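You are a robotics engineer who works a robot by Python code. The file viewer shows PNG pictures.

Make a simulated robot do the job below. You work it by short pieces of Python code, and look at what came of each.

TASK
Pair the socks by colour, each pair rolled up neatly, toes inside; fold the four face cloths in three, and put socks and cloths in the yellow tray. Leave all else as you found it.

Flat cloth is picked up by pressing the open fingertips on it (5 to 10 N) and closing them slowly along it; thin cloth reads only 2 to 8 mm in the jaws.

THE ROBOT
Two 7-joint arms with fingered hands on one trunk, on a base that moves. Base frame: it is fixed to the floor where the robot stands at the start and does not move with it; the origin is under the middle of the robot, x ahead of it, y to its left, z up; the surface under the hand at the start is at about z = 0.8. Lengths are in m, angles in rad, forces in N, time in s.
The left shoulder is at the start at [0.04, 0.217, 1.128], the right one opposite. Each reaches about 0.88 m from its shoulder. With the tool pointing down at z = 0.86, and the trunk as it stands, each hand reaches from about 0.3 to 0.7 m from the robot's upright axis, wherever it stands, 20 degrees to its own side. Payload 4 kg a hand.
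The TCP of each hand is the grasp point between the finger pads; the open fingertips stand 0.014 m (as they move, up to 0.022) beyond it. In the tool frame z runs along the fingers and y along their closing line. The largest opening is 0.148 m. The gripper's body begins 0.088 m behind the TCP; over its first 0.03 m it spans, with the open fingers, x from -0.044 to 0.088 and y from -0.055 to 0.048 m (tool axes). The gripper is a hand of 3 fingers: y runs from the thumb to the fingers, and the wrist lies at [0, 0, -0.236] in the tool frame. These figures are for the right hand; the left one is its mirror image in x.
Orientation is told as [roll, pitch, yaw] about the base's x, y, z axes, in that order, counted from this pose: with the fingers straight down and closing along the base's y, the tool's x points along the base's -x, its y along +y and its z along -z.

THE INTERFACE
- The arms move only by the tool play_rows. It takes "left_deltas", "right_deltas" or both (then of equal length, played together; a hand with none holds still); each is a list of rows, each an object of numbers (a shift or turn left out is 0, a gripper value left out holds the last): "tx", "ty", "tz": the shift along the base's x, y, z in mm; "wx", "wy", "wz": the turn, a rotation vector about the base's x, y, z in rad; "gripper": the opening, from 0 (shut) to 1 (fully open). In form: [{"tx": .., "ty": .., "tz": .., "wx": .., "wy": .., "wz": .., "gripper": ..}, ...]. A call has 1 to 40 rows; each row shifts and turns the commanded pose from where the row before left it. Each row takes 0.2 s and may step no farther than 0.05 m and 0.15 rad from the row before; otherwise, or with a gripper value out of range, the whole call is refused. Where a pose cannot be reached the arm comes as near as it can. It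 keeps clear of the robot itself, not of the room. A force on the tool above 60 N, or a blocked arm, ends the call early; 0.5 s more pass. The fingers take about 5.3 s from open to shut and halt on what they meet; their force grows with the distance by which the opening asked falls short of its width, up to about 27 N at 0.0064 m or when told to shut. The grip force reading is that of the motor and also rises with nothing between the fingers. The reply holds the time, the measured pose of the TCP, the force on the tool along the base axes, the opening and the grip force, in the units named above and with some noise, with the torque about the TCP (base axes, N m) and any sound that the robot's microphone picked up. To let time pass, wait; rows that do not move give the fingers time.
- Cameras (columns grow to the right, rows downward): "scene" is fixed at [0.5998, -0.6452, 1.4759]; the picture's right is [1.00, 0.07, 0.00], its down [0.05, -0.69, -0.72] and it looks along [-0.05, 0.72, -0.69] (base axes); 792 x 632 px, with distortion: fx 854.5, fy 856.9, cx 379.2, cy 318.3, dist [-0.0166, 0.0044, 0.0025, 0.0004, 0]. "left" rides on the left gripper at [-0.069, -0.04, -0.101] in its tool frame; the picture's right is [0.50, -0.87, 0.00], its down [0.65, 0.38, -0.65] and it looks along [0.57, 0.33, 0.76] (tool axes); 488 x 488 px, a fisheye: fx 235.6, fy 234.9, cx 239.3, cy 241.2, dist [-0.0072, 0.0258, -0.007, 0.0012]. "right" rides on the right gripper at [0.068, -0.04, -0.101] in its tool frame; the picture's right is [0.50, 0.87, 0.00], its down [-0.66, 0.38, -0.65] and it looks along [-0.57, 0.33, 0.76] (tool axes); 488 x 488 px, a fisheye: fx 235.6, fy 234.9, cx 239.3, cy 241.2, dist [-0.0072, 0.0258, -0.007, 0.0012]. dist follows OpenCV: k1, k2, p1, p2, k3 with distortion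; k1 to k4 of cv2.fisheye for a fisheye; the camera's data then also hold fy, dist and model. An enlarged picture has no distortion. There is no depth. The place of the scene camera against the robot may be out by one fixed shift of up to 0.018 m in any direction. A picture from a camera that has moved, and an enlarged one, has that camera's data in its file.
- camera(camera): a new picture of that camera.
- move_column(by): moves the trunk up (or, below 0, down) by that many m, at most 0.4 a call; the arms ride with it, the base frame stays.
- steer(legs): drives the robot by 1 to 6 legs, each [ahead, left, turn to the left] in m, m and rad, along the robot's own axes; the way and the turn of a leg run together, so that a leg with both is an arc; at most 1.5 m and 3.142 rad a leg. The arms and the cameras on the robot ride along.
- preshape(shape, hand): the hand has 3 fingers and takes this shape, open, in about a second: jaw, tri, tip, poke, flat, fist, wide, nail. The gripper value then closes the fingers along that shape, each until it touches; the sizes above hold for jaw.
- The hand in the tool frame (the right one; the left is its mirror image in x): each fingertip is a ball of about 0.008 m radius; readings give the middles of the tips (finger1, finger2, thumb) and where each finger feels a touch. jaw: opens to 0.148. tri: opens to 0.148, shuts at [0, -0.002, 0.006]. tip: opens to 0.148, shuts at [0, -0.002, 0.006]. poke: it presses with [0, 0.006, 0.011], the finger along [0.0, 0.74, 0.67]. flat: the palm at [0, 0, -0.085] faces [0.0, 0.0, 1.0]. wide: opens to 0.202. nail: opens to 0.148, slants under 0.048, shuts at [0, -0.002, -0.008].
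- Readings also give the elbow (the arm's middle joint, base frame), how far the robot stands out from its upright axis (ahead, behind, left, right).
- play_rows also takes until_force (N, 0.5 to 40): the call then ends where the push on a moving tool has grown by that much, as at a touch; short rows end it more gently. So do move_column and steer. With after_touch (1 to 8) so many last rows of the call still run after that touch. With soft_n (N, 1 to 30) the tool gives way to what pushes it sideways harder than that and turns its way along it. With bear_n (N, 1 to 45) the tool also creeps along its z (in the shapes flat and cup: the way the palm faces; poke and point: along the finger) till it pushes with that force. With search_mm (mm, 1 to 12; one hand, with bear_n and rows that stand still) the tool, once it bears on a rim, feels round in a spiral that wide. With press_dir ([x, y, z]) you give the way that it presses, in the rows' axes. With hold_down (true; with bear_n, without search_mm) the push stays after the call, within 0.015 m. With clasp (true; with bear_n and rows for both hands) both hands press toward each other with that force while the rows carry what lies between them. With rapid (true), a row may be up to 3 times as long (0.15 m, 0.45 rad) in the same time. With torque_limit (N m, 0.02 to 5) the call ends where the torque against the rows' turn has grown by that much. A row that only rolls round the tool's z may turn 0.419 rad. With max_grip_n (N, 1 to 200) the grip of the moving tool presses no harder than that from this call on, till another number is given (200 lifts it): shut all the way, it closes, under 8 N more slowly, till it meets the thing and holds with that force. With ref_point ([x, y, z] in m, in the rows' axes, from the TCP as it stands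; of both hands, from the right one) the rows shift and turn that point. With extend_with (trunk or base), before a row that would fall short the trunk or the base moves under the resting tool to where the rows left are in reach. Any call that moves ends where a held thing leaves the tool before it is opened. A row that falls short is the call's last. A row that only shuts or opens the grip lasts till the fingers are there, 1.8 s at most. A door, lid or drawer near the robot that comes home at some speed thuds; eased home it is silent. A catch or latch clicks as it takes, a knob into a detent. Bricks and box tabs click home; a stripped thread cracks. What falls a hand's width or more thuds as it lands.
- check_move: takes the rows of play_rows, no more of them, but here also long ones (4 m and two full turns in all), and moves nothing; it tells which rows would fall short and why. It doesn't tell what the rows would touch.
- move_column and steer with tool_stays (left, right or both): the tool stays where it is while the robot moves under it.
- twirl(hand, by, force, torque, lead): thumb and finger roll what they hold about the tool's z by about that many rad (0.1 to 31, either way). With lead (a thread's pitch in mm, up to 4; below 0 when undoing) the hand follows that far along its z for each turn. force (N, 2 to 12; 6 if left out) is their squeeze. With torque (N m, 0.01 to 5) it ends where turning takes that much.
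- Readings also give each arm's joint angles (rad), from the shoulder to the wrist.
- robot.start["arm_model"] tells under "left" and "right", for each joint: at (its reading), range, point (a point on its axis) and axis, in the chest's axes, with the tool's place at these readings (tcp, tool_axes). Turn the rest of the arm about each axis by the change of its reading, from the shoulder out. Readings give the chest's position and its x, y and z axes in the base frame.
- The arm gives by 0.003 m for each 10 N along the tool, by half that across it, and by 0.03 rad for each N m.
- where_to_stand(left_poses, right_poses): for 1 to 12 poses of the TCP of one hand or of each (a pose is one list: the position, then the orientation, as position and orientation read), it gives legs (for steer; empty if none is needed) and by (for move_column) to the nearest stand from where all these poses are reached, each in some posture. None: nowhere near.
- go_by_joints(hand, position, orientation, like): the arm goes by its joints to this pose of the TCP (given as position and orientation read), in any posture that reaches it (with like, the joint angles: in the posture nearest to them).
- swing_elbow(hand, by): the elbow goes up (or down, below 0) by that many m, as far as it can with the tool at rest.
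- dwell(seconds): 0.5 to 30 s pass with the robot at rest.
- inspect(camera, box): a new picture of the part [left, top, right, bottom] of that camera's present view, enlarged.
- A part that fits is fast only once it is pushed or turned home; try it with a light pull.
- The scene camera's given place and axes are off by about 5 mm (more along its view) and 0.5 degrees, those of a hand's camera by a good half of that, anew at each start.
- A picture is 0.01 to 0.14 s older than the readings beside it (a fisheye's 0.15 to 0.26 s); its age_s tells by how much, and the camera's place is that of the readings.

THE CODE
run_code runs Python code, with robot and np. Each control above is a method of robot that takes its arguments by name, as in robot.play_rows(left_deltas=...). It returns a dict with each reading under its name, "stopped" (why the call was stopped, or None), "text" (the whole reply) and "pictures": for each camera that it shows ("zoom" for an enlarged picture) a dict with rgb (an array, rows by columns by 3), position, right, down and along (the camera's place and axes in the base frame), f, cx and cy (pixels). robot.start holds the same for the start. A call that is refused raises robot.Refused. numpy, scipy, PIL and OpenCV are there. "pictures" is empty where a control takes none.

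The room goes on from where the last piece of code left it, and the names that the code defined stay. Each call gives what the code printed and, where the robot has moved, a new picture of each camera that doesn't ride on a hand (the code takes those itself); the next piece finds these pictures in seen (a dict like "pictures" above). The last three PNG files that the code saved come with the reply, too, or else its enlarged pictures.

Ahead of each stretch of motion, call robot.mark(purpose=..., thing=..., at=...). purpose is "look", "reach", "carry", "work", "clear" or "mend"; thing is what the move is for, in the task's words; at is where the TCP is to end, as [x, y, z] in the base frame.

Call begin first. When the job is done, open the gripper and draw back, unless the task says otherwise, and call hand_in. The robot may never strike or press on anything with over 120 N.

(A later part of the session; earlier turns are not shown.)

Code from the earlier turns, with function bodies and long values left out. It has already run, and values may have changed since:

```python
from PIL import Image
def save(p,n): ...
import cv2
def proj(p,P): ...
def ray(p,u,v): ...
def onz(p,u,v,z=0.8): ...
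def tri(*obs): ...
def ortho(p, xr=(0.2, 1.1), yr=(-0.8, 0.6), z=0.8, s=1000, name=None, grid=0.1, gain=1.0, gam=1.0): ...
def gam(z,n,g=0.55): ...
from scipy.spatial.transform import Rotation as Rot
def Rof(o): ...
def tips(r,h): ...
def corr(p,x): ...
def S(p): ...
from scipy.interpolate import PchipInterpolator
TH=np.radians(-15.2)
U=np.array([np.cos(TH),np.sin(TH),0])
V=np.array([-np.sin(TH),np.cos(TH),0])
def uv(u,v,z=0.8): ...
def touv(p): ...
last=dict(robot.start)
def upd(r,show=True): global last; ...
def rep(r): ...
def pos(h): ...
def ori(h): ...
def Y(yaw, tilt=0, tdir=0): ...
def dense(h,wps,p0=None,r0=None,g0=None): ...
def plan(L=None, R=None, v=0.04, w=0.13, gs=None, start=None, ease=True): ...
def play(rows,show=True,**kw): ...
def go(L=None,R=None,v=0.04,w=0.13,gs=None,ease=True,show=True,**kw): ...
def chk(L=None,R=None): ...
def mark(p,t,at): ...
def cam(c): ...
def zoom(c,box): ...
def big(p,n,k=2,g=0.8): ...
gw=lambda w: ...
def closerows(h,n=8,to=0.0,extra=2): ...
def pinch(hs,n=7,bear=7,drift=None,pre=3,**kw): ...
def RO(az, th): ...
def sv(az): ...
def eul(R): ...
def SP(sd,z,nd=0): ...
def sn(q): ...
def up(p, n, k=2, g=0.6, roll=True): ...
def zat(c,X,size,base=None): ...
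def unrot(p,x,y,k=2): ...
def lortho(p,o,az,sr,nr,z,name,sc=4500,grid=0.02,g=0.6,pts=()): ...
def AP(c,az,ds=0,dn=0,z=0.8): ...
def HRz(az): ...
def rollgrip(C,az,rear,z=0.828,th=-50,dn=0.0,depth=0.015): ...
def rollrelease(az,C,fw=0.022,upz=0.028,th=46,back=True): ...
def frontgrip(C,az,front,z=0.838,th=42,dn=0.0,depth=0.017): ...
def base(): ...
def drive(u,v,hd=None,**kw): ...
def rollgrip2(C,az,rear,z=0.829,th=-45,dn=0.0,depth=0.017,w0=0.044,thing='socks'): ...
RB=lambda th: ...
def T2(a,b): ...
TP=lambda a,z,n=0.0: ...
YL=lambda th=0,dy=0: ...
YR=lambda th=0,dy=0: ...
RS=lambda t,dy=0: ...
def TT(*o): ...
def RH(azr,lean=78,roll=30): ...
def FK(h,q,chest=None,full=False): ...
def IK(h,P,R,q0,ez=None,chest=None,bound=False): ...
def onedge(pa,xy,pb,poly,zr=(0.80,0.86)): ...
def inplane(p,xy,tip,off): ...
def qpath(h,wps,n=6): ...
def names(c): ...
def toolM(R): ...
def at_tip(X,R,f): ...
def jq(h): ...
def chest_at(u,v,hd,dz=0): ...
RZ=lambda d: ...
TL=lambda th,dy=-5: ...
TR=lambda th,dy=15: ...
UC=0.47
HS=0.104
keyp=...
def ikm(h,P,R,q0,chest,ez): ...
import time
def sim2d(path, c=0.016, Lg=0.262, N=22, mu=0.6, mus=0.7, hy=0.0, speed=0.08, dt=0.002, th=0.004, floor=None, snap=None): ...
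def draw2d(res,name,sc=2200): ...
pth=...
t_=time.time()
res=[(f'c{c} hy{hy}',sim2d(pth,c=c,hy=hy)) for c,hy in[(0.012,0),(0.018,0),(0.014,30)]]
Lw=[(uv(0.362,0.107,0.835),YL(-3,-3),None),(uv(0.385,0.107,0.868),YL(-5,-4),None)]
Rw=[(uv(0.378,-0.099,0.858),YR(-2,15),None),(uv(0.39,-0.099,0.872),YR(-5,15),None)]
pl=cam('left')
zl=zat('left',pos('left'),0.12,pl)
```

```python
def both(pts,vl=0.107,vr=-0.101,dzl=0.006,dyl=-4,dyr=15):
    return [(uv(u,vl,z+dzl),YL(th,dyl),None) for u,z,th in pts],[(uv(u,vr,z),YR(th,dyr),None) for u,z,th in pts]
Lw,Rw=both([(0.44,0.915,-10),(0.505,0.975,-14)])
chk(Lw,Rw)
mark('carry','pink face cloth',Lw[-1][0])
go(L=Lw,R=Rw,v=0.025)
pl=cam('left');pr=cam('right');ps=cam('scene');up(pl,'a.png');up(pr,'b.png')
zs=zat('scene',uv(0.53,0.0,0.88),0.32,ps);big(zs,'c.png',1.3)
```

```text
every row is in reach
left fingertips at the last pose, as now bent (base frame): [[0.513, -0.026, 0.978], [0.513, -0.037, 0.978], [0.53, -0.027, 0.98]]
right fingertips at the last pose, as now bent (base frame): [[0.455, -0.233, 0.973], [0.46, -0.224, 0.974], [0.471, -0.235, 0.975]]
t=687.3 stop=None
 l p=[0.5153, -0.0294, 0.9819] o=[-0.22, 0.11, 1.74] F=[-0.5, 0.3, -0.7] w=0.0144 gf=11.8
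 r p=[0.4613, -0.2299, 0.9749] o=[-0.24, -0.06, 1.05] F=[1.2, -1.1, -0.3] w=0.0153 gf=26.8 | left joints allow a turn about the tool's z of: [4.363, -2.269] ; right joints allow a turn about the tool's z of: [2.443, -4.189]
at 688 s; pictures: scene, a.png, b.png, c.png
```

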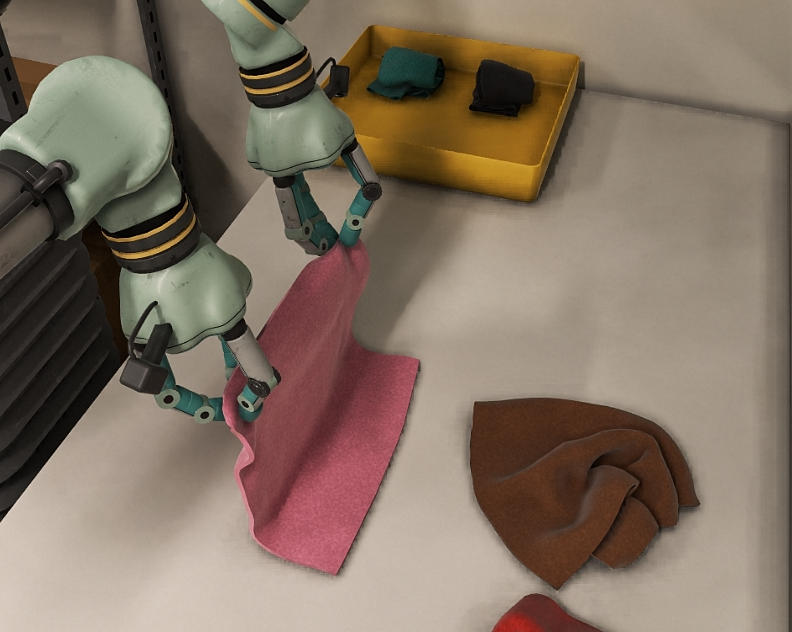

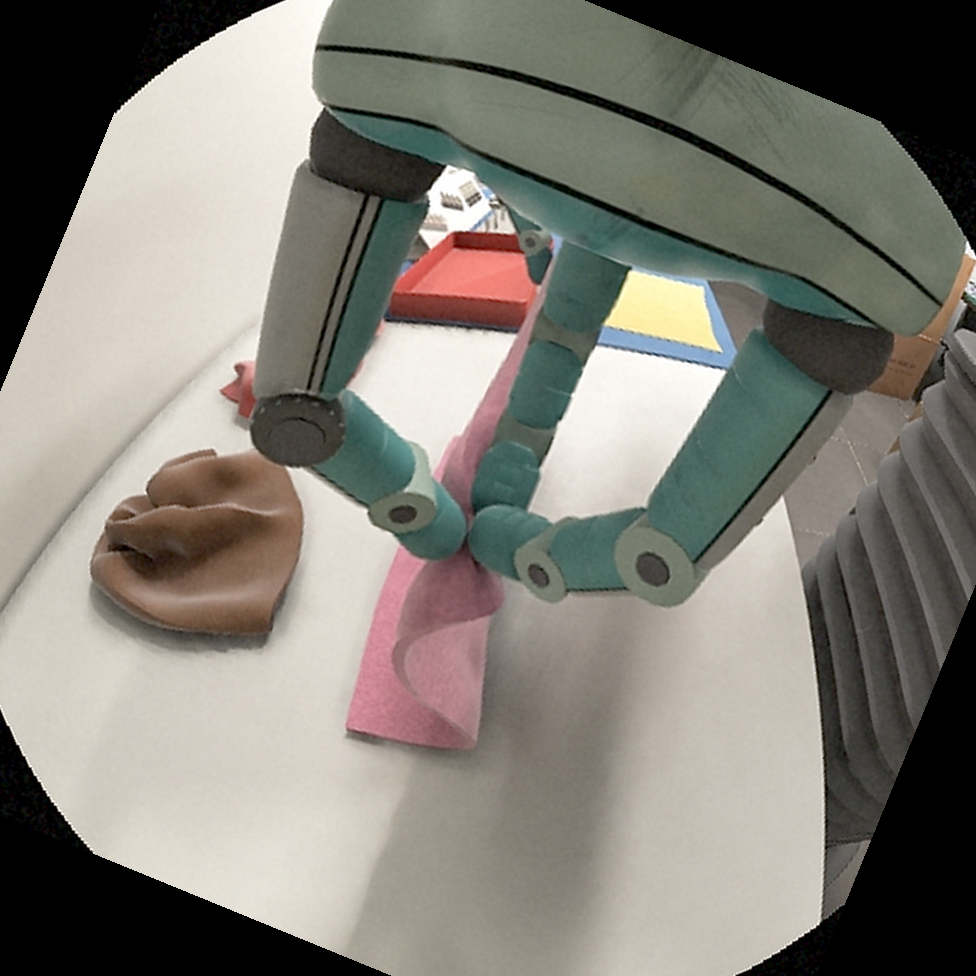

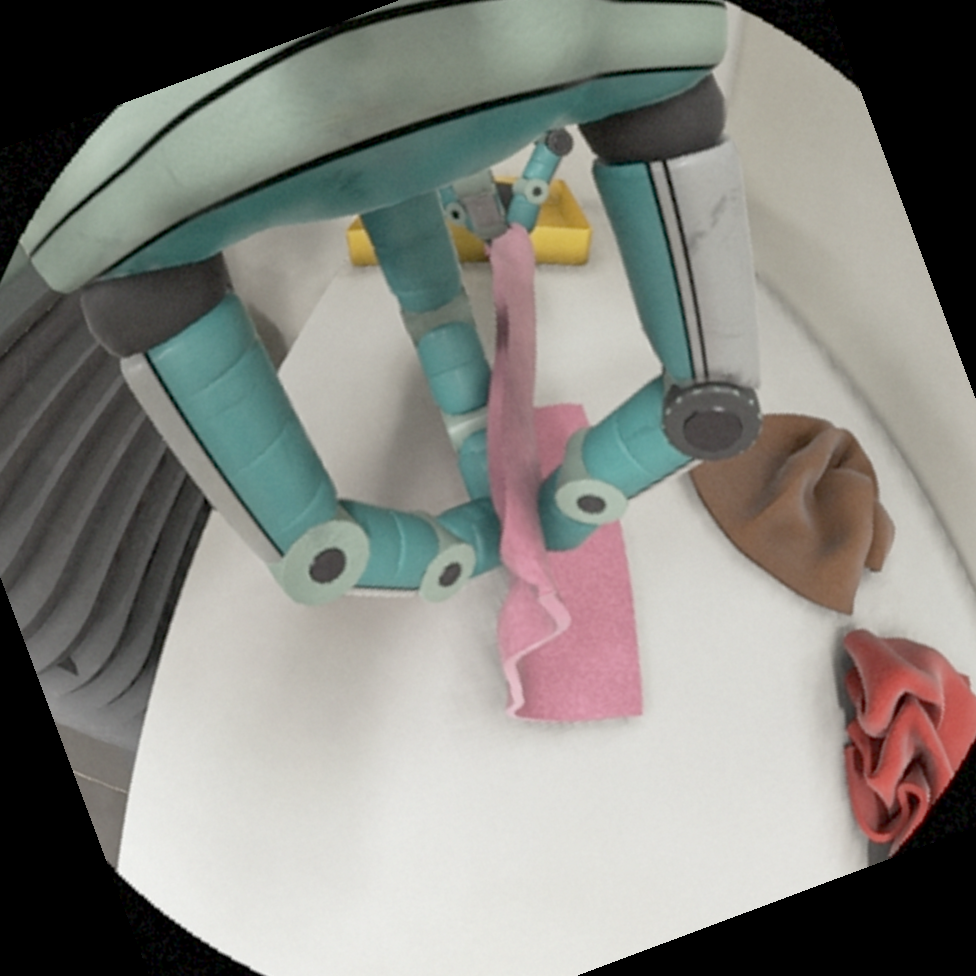

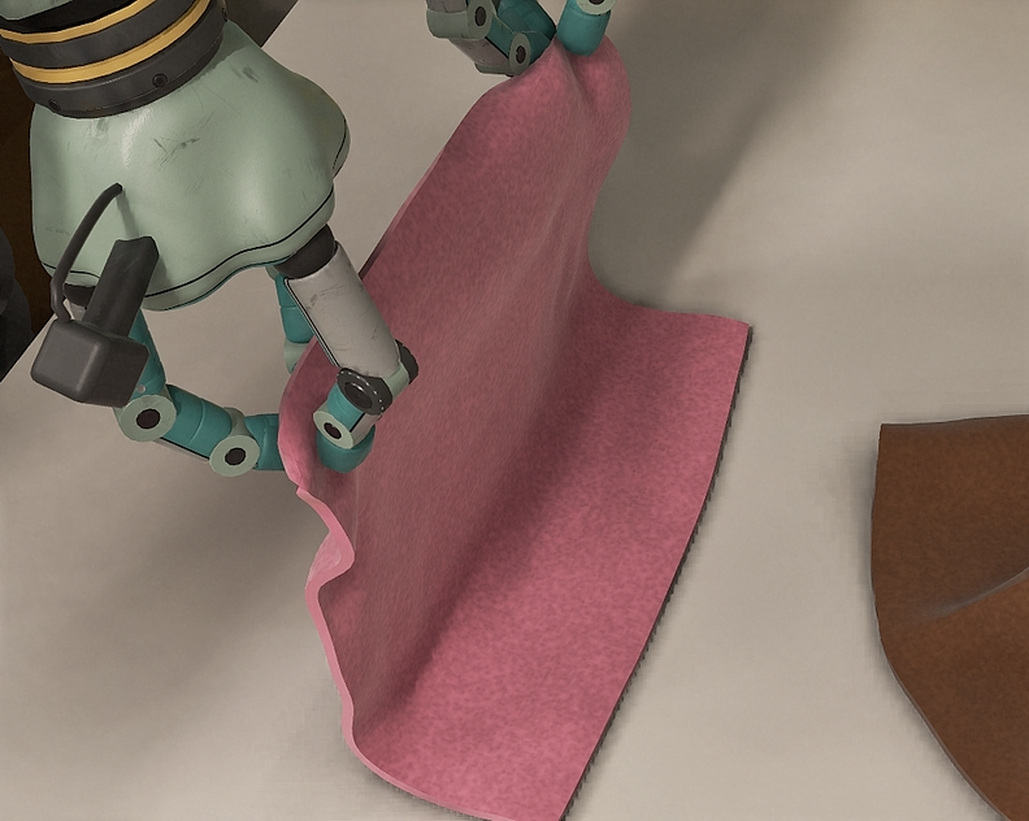

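```python
def ev2d(out):
    x=out[-1];N=len(x)-1
    i1=N//2+np.argmin(x[N//2:,0]);i2=np.argmax(x[:int(N*0.6),0])
    return dict(edge=x[-1,0].round(3),n1=x[i1,0].round(3),n2=x[i2,0].round(3),L1=round((N-i1)/N*0.255,3),L2=round((i1-i2)/N*0.255,3),h=x[4:,1].max().round(3))
pth=[(0.12,0.272,-10),(0.092,0.257,-10),(0.04,0.232,-10),(0.0,0.195,-10),(-0.01,0.17,-10),(0.025,0.162,-7),(0.078,0.135,-3),(0.104,0.10,0),(0.102,0.08,-3),(0.06,0.072,-15),(0.022,0.045,-25),(0.010,0.028,-25)]
t_=time.time()
res=[(f'c{c} hy{hy}',sim2d(pth,c=c,hy=hy,Lg=0.255,N=25,dt=0.0015)) for c,hy in[(0.013,0),(0.018,0),(0.012,30),(0.016,30),(0.016,60)]]
for l,o in res: print(l,ev2d(o))
print(time.time()-t_);draw2d(res,'a.png',sc=1800)
```

```text
c0.013 hy0 {'edge': np.float64(0.101), 'n1': np.float64(0.019), 'n2': np.float64(0.093), 'L1': np.float64(0.082), 'L2': np.float64(0.082), 'h': np.float64(0.016)}
c0.018 hy0 {'edge': np.float64(0.106), 'n1': np.float64(0.015), 'n2': np.float64(0.086), 'L1': np.float64(0.092), 'L2': np.float64(0.082), 'h': np.float64(0.022)}
c0.012 hy30 {'edge': np.float64(0.102), 'n1': np.float64(0.013), 'n2': np.float64(0.084), 'L1': np.float64(0.092), 'L2': np.float64(0.082), 'h': np.float64(0.017)}
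c0.016 hy30 {'edge': np.float64(0.106), 'n1': np.float64(0.015), 'n2': np.float64(0.085), 'L1': np.float64(0.092), 'L2': np.float64(0.082), 'h': np.float64(0.021)}
c0.016 hy60 {'edge': np.float64(0.107), 'n1': np.float64(0.015), 'n2': np.float64(0.084), 'L1': np.float64(0.092), 'L2': np.float64(0.082), 'h': np.float64(0.02)}
25.016029834747314
at 688 s; pictures: a.png
```

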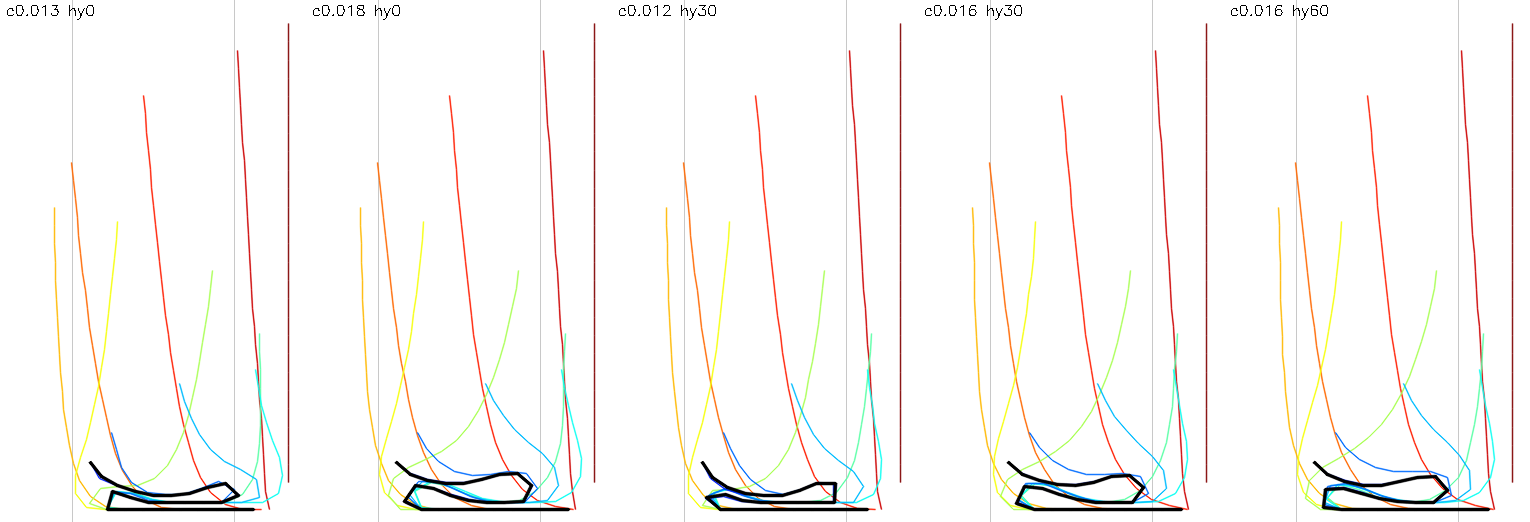

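```python
PTH=[(0.095,0.275,-12),(0.071,0.257,-12),(0.019,0.232,-12),(-0.016,0.197,-10),(-0.022,0.172,-10),(0.012,0.163,-9),(0.068,0.135,-6),(0.096,0.10,-5),(0.095,0.08,-6),(0.06,0.07,-14),(0.026,0.045,-20),(0.013,0.028,-20)]
res=[(f'c{c} hy{hy}',sim2d(PTH,c=c,hy=hy,Lg=0.255,N=25,dt=0.0015,speed=0.06)) for c,hy in[(0.013,0),(0.018,0),(0.014,40)]]
for l,o in res: print(l,{k:float(v) for k,v in ev2d(o).items()})
draw2d(res,'a.png',sc=1800)
kp=[(0.675,1.15,-15)]+[(0.572+x,0.803+z,th) for x,z,th in [PTH[i] for i in(0,4,7,11)]]+[(0.465,0.975,-5),(0.50,0.85,-5)]
for (bv,hd,dz) in [(0.21,53,0.0),(0.23,53,0.0),(0.21,48,0.0),(0.23,53,0.05)]:
    ch=chest_at(-0.005,bv,hd,dz);print(bv,hd,dz)
    for h,uu,Rf in(('left',UC-HS,TL),('right',UC+HS,TR)):
        q=jq(h);o=[]
        for vv,zz,th in kp:
            q,e,pts,mg=ikm(h,uv(uu,vv,zz),Rf(th),q,ch,ch[0][2]+0.03)
            o.append(f'j{mg.argmin()+1}:{mg.min():.2f} e{e*1000:.0f} v{touv(pts[3])[1]:.2f}')
        print('  ',h[0],' | '.join(o))
```

```text
c0.013 hy0 {'edge': 0.077, 'n1': 0.006, 'n2': 0.088, 'L1': 0.071, 'L2': 0.092, 'h': 0.015}
c0.018 hy0 {'edge': 0.082, 'n1': 0.003, 'n2': 0.084, 'L1': 0.082, 'L2': 0.092, 'h': 0.021}
c0.014 hy40 {'edge': 0.081, 'n1': -0.001, 'n2': 0.082, 'L1': 0.082, 'L2': 0.092, 'h': 0.017}
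0.21 53 0.0
   l j2:0.26 e0 v0.58 | j2:0.34 e0 v0.62 | j2:0.31 e0 v0.62 | j2:0.41 e0 v0.65 | j2:0.29 e0 v0.62 | j2:0.22 e0 v0.60 | j2:0.27 e0 v0.61
   r j4:0.18 e14 v0.38 | j4:0.21 e6 v0.39 | j5:0.67 e0 v0.24 | j4:0.21 e5 v0.41 | j3:0.47 e0 v0.25 | j5:0.69 e0 v0.17 | j3:0.63 e0 v0.21
0.23 53 0.0
   l j2:0.27 e0 v0.60 | j2:0.34 e0 v0.64 | j2:0.29 e0 v0.63 | j2:0.41 e0 v0.67 | j2:0.26 e0 v0.63 | j2:0.19 e0 v0.61 | j2:0.24 e0 v0.62
   r j4:0.20 e8 v0.39 | j4:0.35 e0 v0.39 | j5:0.68 e0 v0.24 | j4:0.40 e0 v0.40 | j3:0.48 e0 v0.25 | j5:0.70 e0 v0.17 | j3:0.63 e0 v0.21
0.21 48 0.0
   l j5:0.38 e0 v0.61 | j5:0.38 e0 v0.64 | j5:0.40 e0 v0.64 | j2:0.55 e0 v0.67 | j2:0.37 e0 v0.63 | j2:0.32 e0 v0.61 | j2:0.37 e0 v0.63
   r j4:0.17 e21 v0.37 | j4:0.18 e13 v0.38 | j5:0.65 e0 v0.24 | j4:0.18 e13 v0.39 | j3:0.46 e0 v0.25 | j5:0.68 e0 v0.17 | j3:0.63 e0 v0.21
0.23 53 0.05
   l j2:0.32 e0 v0.63 | j2:0.37 e0 v0.65 | j2:0.29 e0 v0.64 | j2:0.38 e0 v0.66 | j2:0.24 e0 v0.62 | j2:0.20 e0 v0.61 | j2:0.22 e0 v0.62
   r j4:0.30 e1 v0.39 | j5:0.40 e0 v0.37 | j5:0.85 e0 v0.23 | j4:0.38 e0 v0.41 | j3:0.39 e0 v0.26 | j5:0.83 e0 v0.17 | j3:0.42 e0 v0.23
at 688 s; pictures: a.png
```

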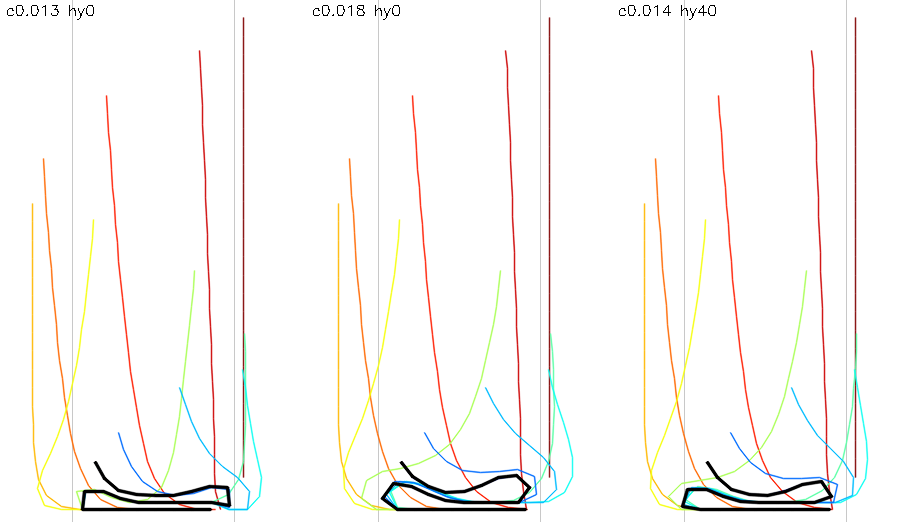

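```python
im=(255*(pr['rgb']/255.)**0.5).astype(np.uint8);im=cv2.resize(im,None,fx=2,fy=2,interpolation=cv2.INTER_CUBIC)
im2=(255*(pl['rgb']/255.)**0.5).astype(np.uint8);im2=cv2.resize(im2,None,fx=2,fy=2,interpolation=cv2.INTER_CUBIC)
im3=(255*(ps['rgb']/255.)**0.5).astype(np.uint8);im3=cv2.resize(im3,None,fx=2,fy=2,interpolation=cv2.INTER_CUBIC)
b_=base()
for I_,p_ in((im,pr),(im2,pl),(im3,ps)):
  for rad,col in((0.15,(0,255,0)),(0.2,(255,0,0)),(0.25,(0,0,255))):
    for zz in(0.6,0.8):
        a=np.radians(np.arange(-130,110,3));Pp=np.c_[b_[0]+rad*np.cos(a),b_[1]+rad*np.sin(a),a*0+zz]
        q=proj(p_,Pp)*2
        for x_,y_ in q:
            if abs(x_)<3000 and abs(y_)<3000: cv2.circle(I_,(int(x_),int(y_)),2,col,-1)
Image.fromarray(im).save('a.png');Image.fromarray(im2).save('b.png');Image.fromarray(im3[:, :700]).save('c.png')
```

```text
at 688 s; pictures: a.png, b.png, c.png
```

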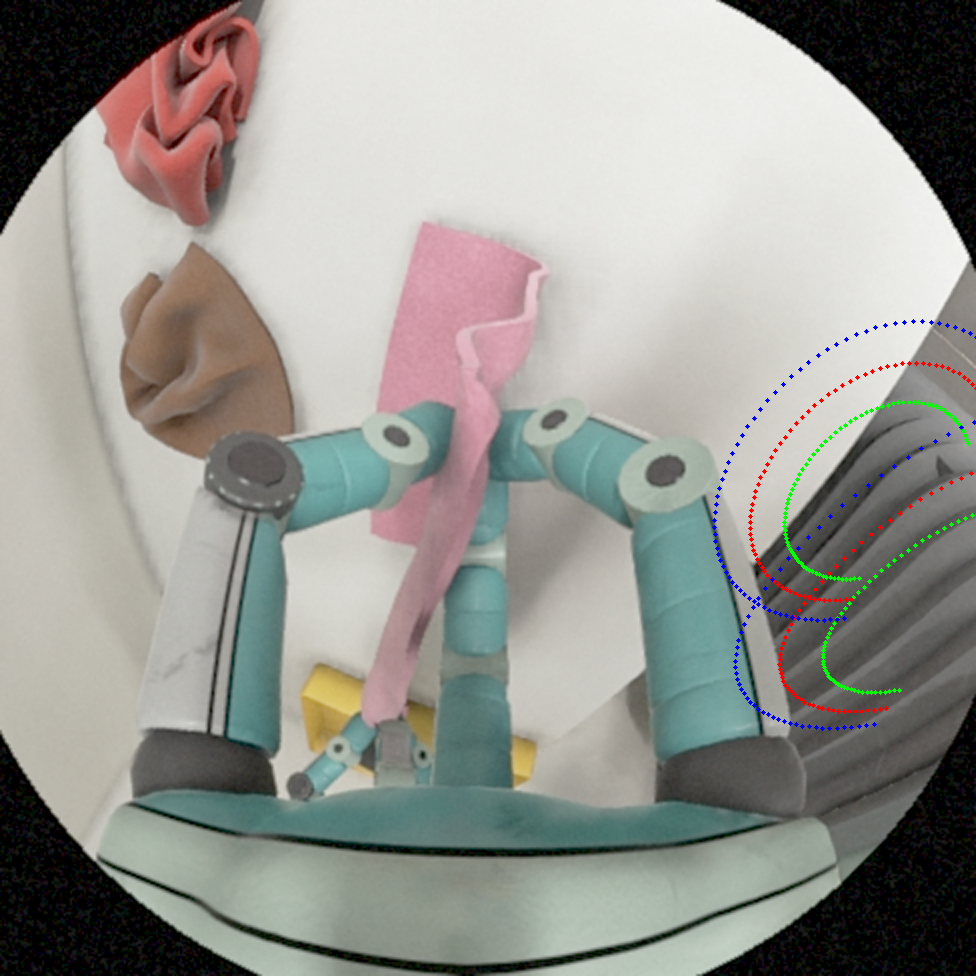

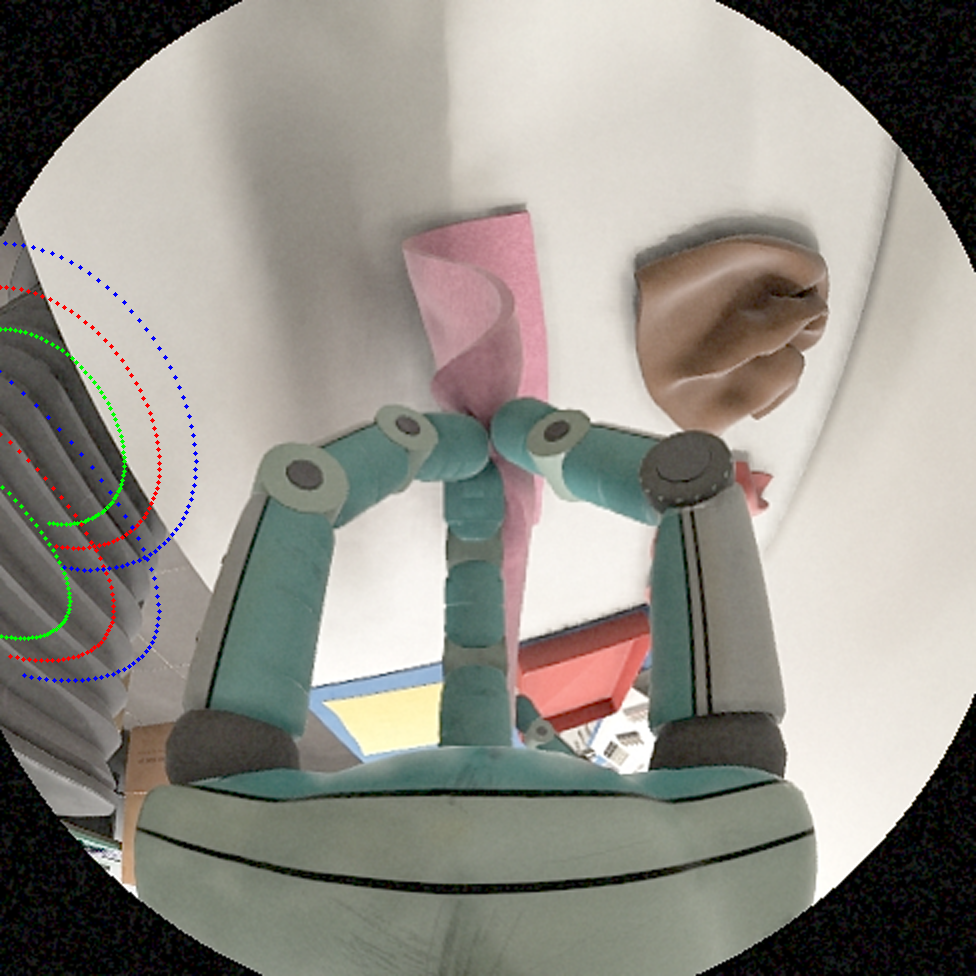

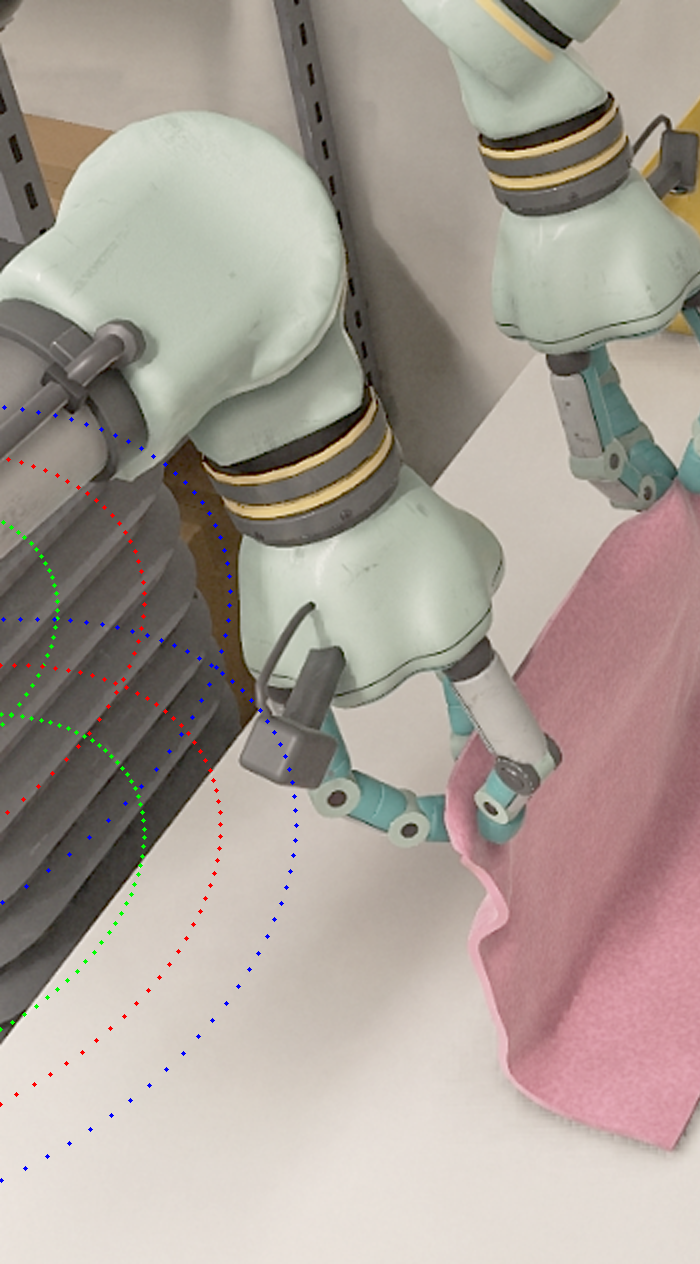

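```python
UC=0.456;STAND=(-0.02,0.235,55)
def pre_drive(P,R,st=STAND):
    b=base();a=TH+np.radians(st[2]);t=uv(st[0],st[1],0)
    Rz=Rot.from_euler('z',b[2]-a);return Rz.apply(P-t)+np.array([b[0],b[1],0]),Rz*R
mark('carry','pink face cloth',uv(UC,0.66,1.15))
upd(robot.move_column(by=0.05))
PL,RL_=pre_drive(uv(UC-HS,0.66,1.156),TL(-18,-4));PR,RR_=pre_drive(uv(UC+HS,0.66,1.15),TR(-18,15))
print(touv(PL),touv(PR))
Lm,Rm_=both([(0.565,1.095,-20)])
Lw=Lm+[(PL,RL_,None)];Rw=Rm_+[(PR,RR_,None)]
r=chk(Lw,Rw)
rows=plan(Lw,Rw,0.03,0.1)
a_=np.cumsum([[x['tx'],x['ty'],x['tz']] for x in rows['left_deltas']],0)/1000+pos('left');b_=np.cumsum([[x['tx'],x['ty'],x['tz']] for x in rows['right_deltas']],0)/1000+pos('right')
print(np.linalg.norm(a_-b_,axis=1).round(3))
```

```text
t=689.1 stop=None
 l p=[0.5156, -0.0291, 1.0303] o=[-0.22, 0.11, 1.74] F=[-0.5, -0.1, 0.2] w=0.0144 gf=12.4
 r p=[0.4613, -0.2305, 1.0236] o=[-0.24, -0.06, 1.05] F=[0.9, -0.7, 0.2] w=0.0153 gf=27.5 | 
[ 0.5569 -0.0573  1.156 ] [ 0.6773 -0.227   1.15  ]
every row is in reach
left fingertips at the last pose, as now bent (base frame): [[0.519, -0.2, 1.154], [0.525, -0.21, 1.153], [0.533, -0.191, 1.157]]
right fingertips at the last pose, as now bent (base frame): [[0.591, -0.402, 1.149], [0.59, -0.392, 1.15], [0.604, -0.395, 1.152]]
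[0.209 0.211 0.21  0.208 0.204 0.201 0.199 0.198 0.2   0.204 0.208]
at 690 s; pictures: scene
```

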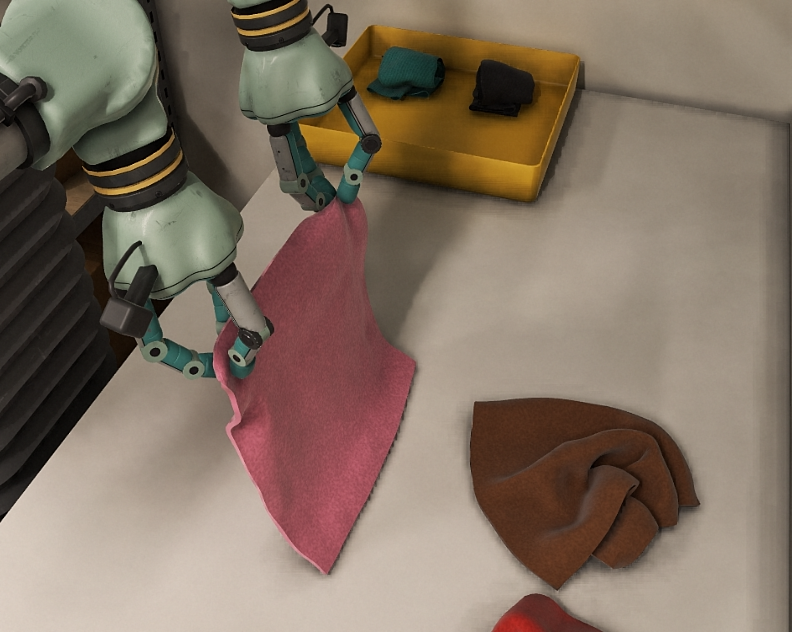

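```python
GR=dict(hs=0.104,dzl=0.006,dzr=0.0,dyl=-4,dyr=15,dul=0.0)
def bar(u,v,z,yaw,th,gl=None,gr=None,hs=None):
    c=uv(u,v,z);Rz=RZ(yaw);e=Rz.apply(V);f=Rz.apply(U);hs=hs or GR['hs']
    return (c+hs*e+GR['dul']*f+[0,0,GR['dzl']],Rz*YL(th,GR['dyl']),gl),(c-hs*e+[0,0,GR['dzr']],Rz*YR(th,GR['dyr']),gr)
def bars(pts):
    o=[bar(*p) for p in pts];return [a for a,b in o],[b for a,b in o]
cc=touv((PL+PR)/2);yw=np.degrees(np.arctan2(*(touv(PL)-touv(PR))[[1,0]]))-90;print(cc,yw)
Lw,Rw=bars([(0.55,0.0,1.075,0,-17),(0.585,-0.045,1.12,yw*0.33,-18),(0.605,-0.095,1.14,yw*0.67,-18),(cc[0],cc[1],1.15,yw,-18)])
r=chk(Lw,Rw);assert 'every row' in r['text']
go(L=Lw,R=Rw,v=0.028,w=0.1)
drive(*STAND)
print(touv(pos('left')),touv(pos('right')),touv(last['left_elbow']),touv(last['right_elbow']),jq('left'),jq('right'))
pl=cam('left');pr=cam('right');up(pl,'a.png');up(pr,'b.png')
```

```text
[ 0.6171 -0.1421  1.153 ] 35.355217967831734
every row is in reach
left fingertips at the last pose, as now bent (base frame): [[0.519, -0.2, 1.154], [0.525, -0.209, 1.153], [0.533, -0.191, 1.157]]
right fingertips at the last pose, as now bent (base frame): [[0.591, -0.402, 1.149], [0.59, -0.392, 1.15], [0.604, -0.395, 1.152]]
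t=693.2 stop=None
 l p=[0.5228, -0.2017, 1.1568] o=[-0.28, 0.13, 2.36] F=[0.9, -0.5, -0.3] w=0.0141 gf=12.1
 r p=[0.5939, -0.3962, 1.1511] o=[-0.3, -0.08, 1.67] F=[0.4, -1.2, 0.1] w=0.0150 gf=27.2 | left joints allow a turn about the tool's z of: [4.363, -1.396] ; right joints allow a turn about the tool's z of: [3.665, -2.443]
t=699.9 stop=stopped in leg 1: the robot was blocked (the scanner: something stands in the base's way); the commanded pose is now the measured one
 l p=[0.5958, 0.3078, 1.1568] o=[-0.28, 0.13, 3.0] F=[0.3, -0.7, 0.3] w=0.0140 gf=12.1
 r p=[0.7697, 0.195, 1.1512] o=[-0.3, -0.08, 2.31] F=[1.7, -1.2, -0.9] w=0.0148 gf=26.9 | stops so far: 1 ; stopped in leg 1: the robot was blocked (the scanner: something stands in the base's way); the commanded pose is now the measured one
base [0.0101 0.1639 0.    ] 37.25887511253669 [0.73, 0.28, 0.28, 0.42]
[0.4943 0.4532 1.1568] [0.6916 0.39   1.1512] [0.1976 0.4589 1.381 ] [0.5105 0.1004 1.293 ] [ 2.229 -0.187 -2.04   1.011 -1.611  1.838  1.51 ] [ 1.925  0.463 -1.604  0.866 -1.958  1.892 -0.522]
at 702 s; pictures: scene, a.png, b.png
```

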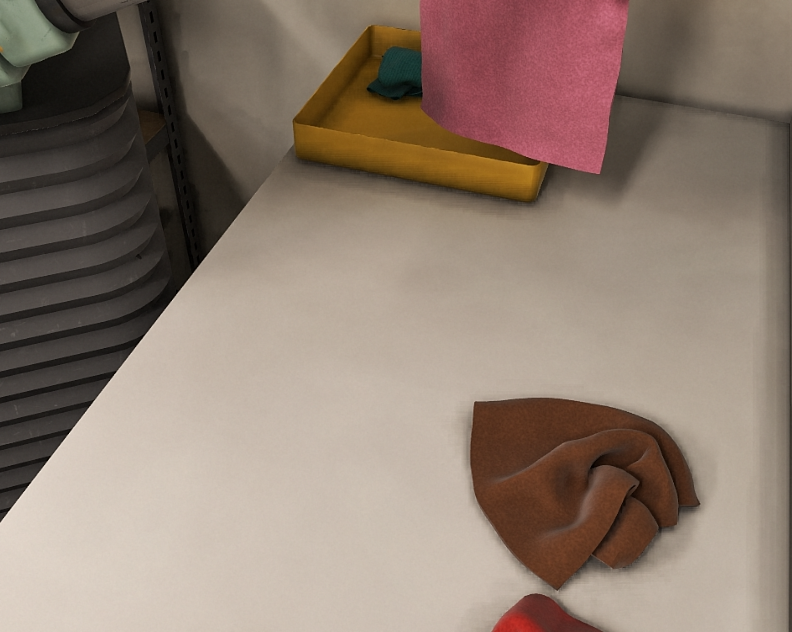

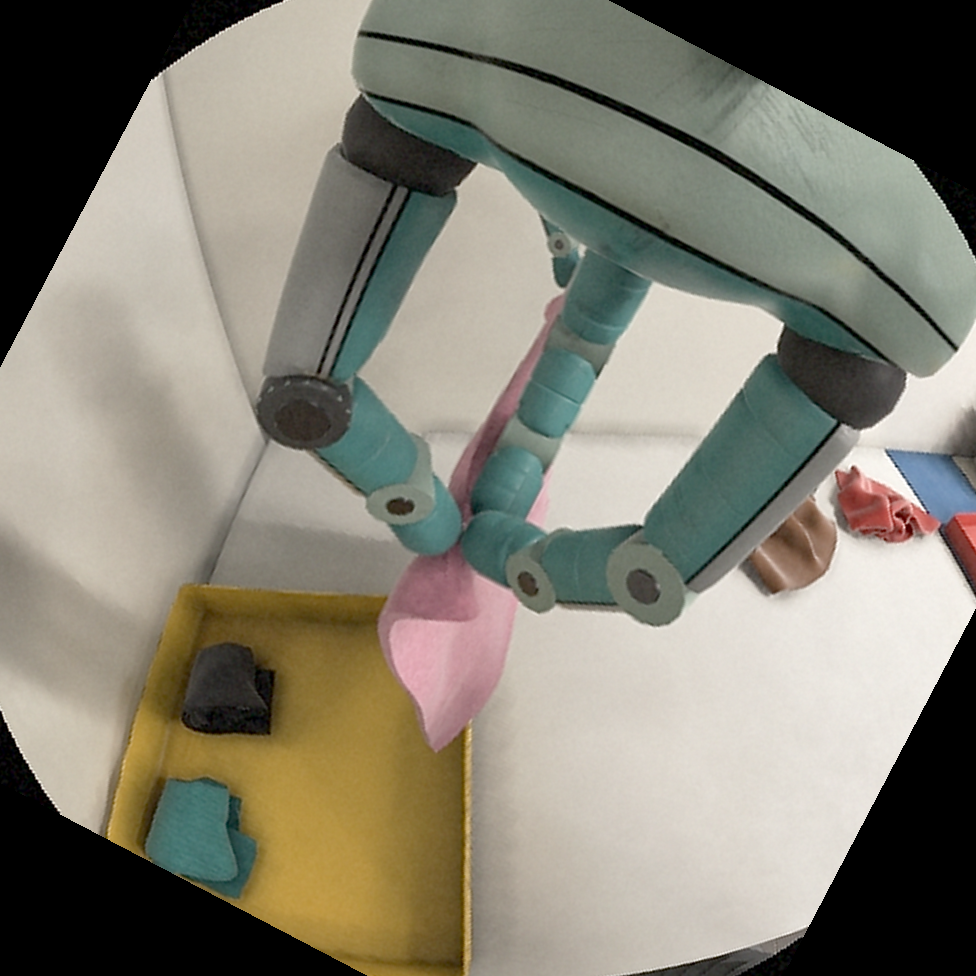

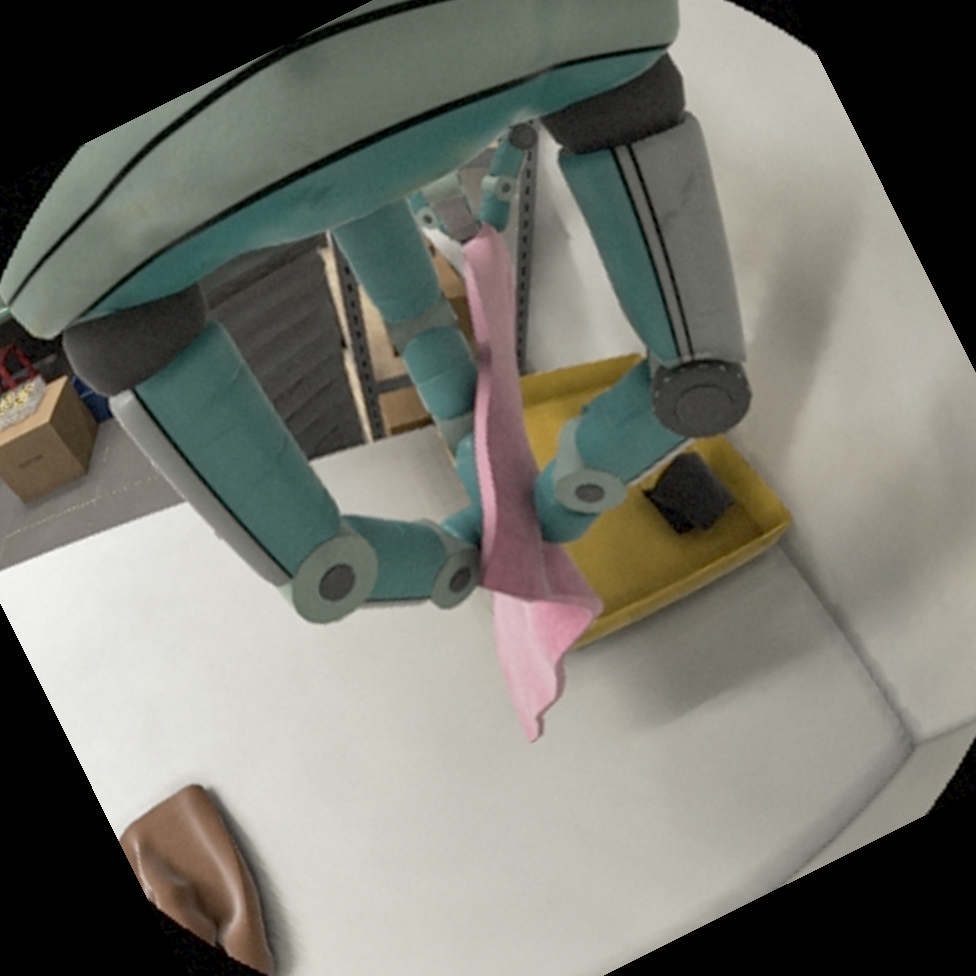

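```python
print(last['text'][-500:])
z1=zat('right',uv(0.1,0.6,0.7),0.8,pr);up(z1,'a.png')
ps=cam('scene');z2=zoom('scene',[0,0,400,320]);z2=z2 if 'rgb' in z2 else z2;big(z2,'b.png',1.3,0.55)
big(pl,'c.png',2,0.5)
```

```text
s: [1.925, 0.463, -1.604, 0.866, -1.958, 1.892, -0.522]
right_elbow: [0.519, -0.037, 1.293]
trunk travel left (down, up): [-0.346, 0.159]
robot x, y, heading: [0.0527, 0.1555, 0.385]
stands out: [0.73, 0.28, 0.28, 0.42]
chest position: [0.0593, 0.1547, 1.1749]
chest axes: [[0.9264, 0.3765, -0.0052], [-0.3765, 0.9264, 0.0015], [0.0054, 0.0006, 1.0]]
stops so far: 1
stopped in leg 1: the robot was blocked (the scanner: something stands in the base's way); the commanded pose is now the measured one
at 705 s; pictures: a.png, b.png, c.png
```

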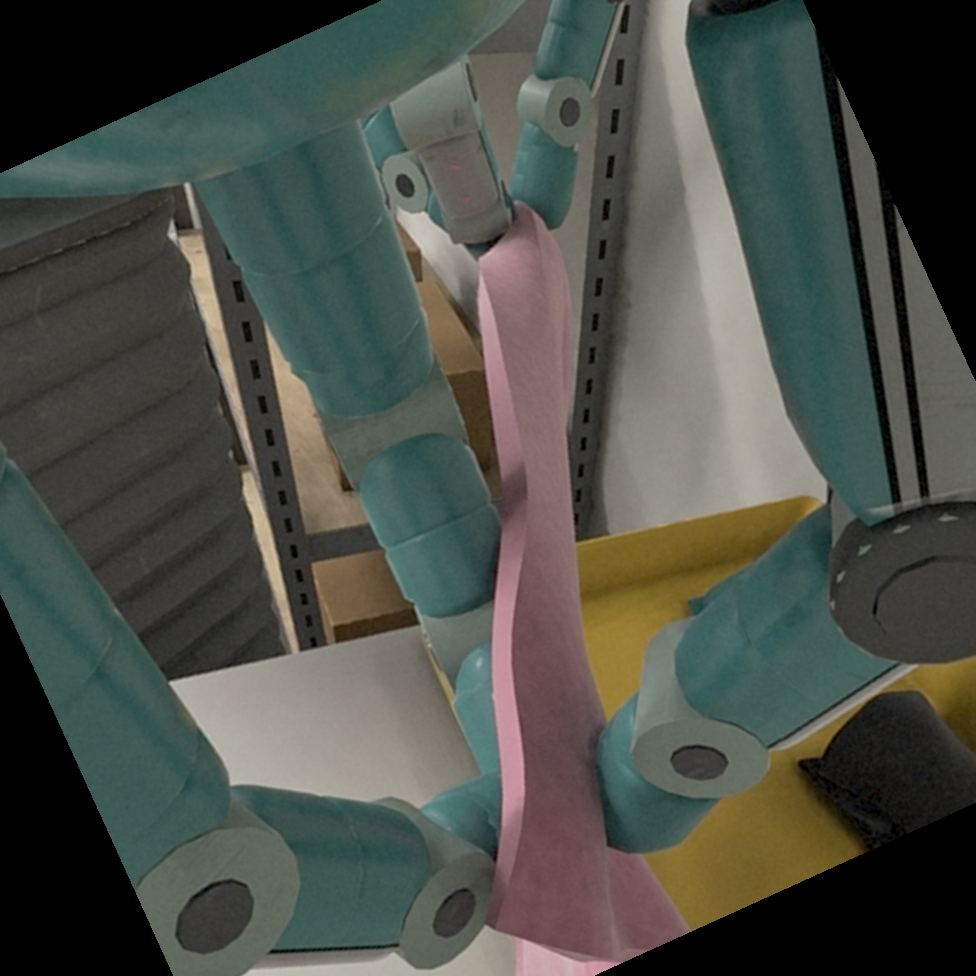

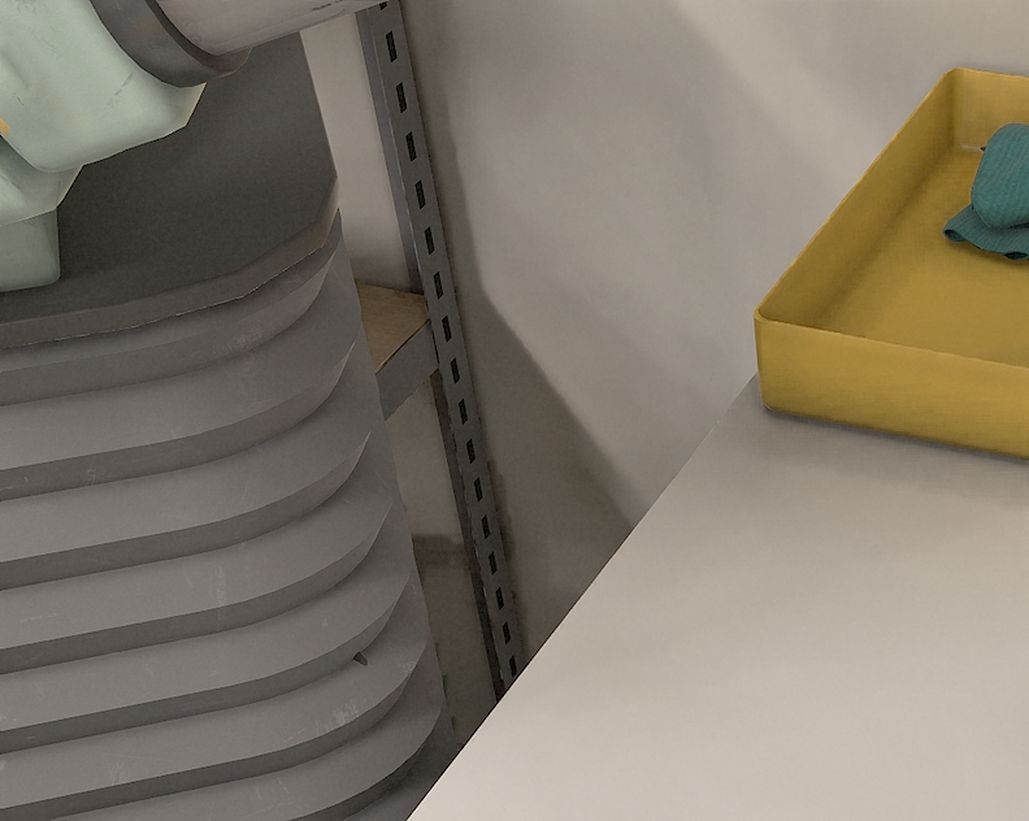

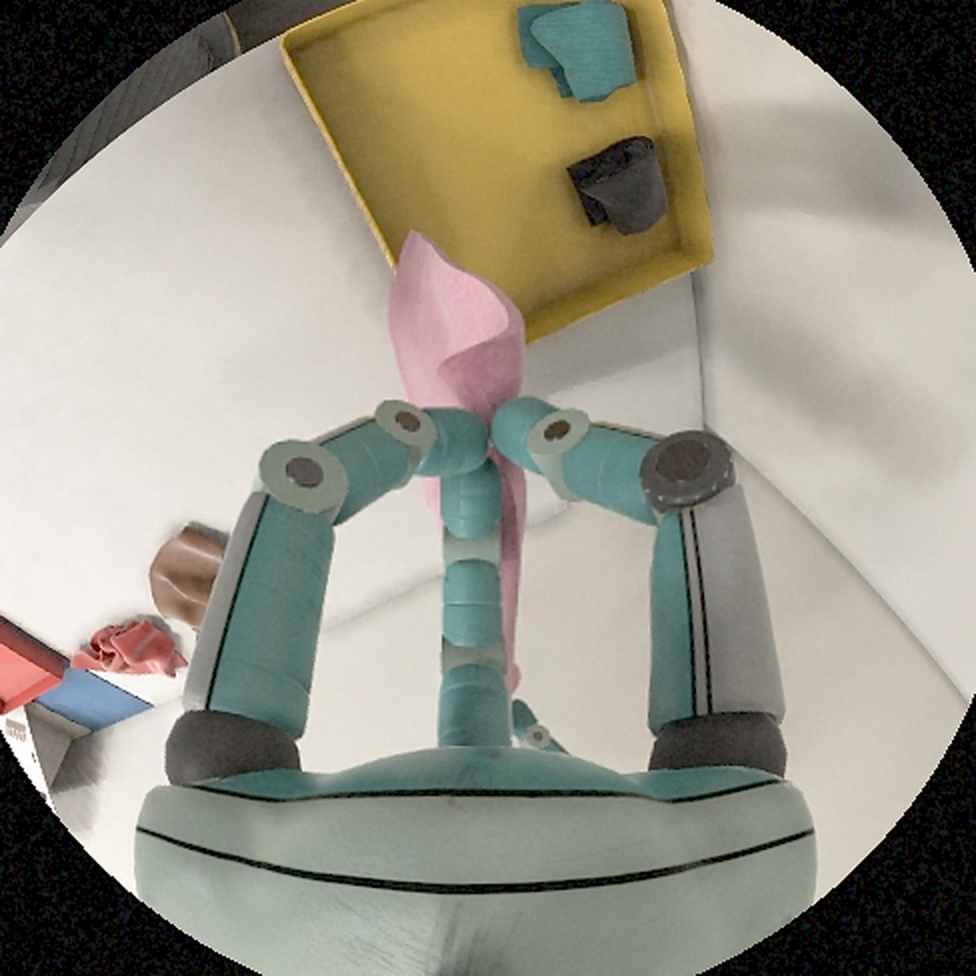

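```python
def vline(*o):
    A_=[];b_=[]
    for p,x,y in o:
        d=ray(p,x,y) if p['rgb'].shape[1]>600 else ray(p,*unrot(p,x,y))
        n=np.array([-d[1],d[0]]);n/=np.linalg.norm(n);A_.append(n);b_.append(n@p['position'][:2])
    xy=np.linalg.lstsq(np.array(A_),np.array(b_),rcond=None)[0];return touv([*xy,0]).round(3)
print('rear post',vline((z1,598,300),(z2,438/1.3,290/1.3)))
print('front post',vline((z1,265,420),(ps,20/1.5,110/1.5)),vline((z1,300,620),(ps,40/1.5,170/1.5)))
print('chest/shoulder',touv(last['chest position']),[touv(x).round(3) for x in FK('left',jq('left'),None,True)[2]])
```

```text
rear post [-0.134  0.808  0.   ]
front post [-0.118  0.422  0.   ] [-0.107  0.411  0.   ]
chest/shoulder [0.0167 0.1648 1.1749] [array([-0.044,  0.302,  1.176]), array([-0.087,  0.358,  1.176]), array([-0.007,  0.393,  1.242]), array([0.2  , 0.458, 1.382]), array([0.291, 0.445, 1.398]), array([0.468, 0.38 , 1.384]), array([0.473, 0.396, 1.332])]
at 705 s; pictures: none, as the robot has not moved
```

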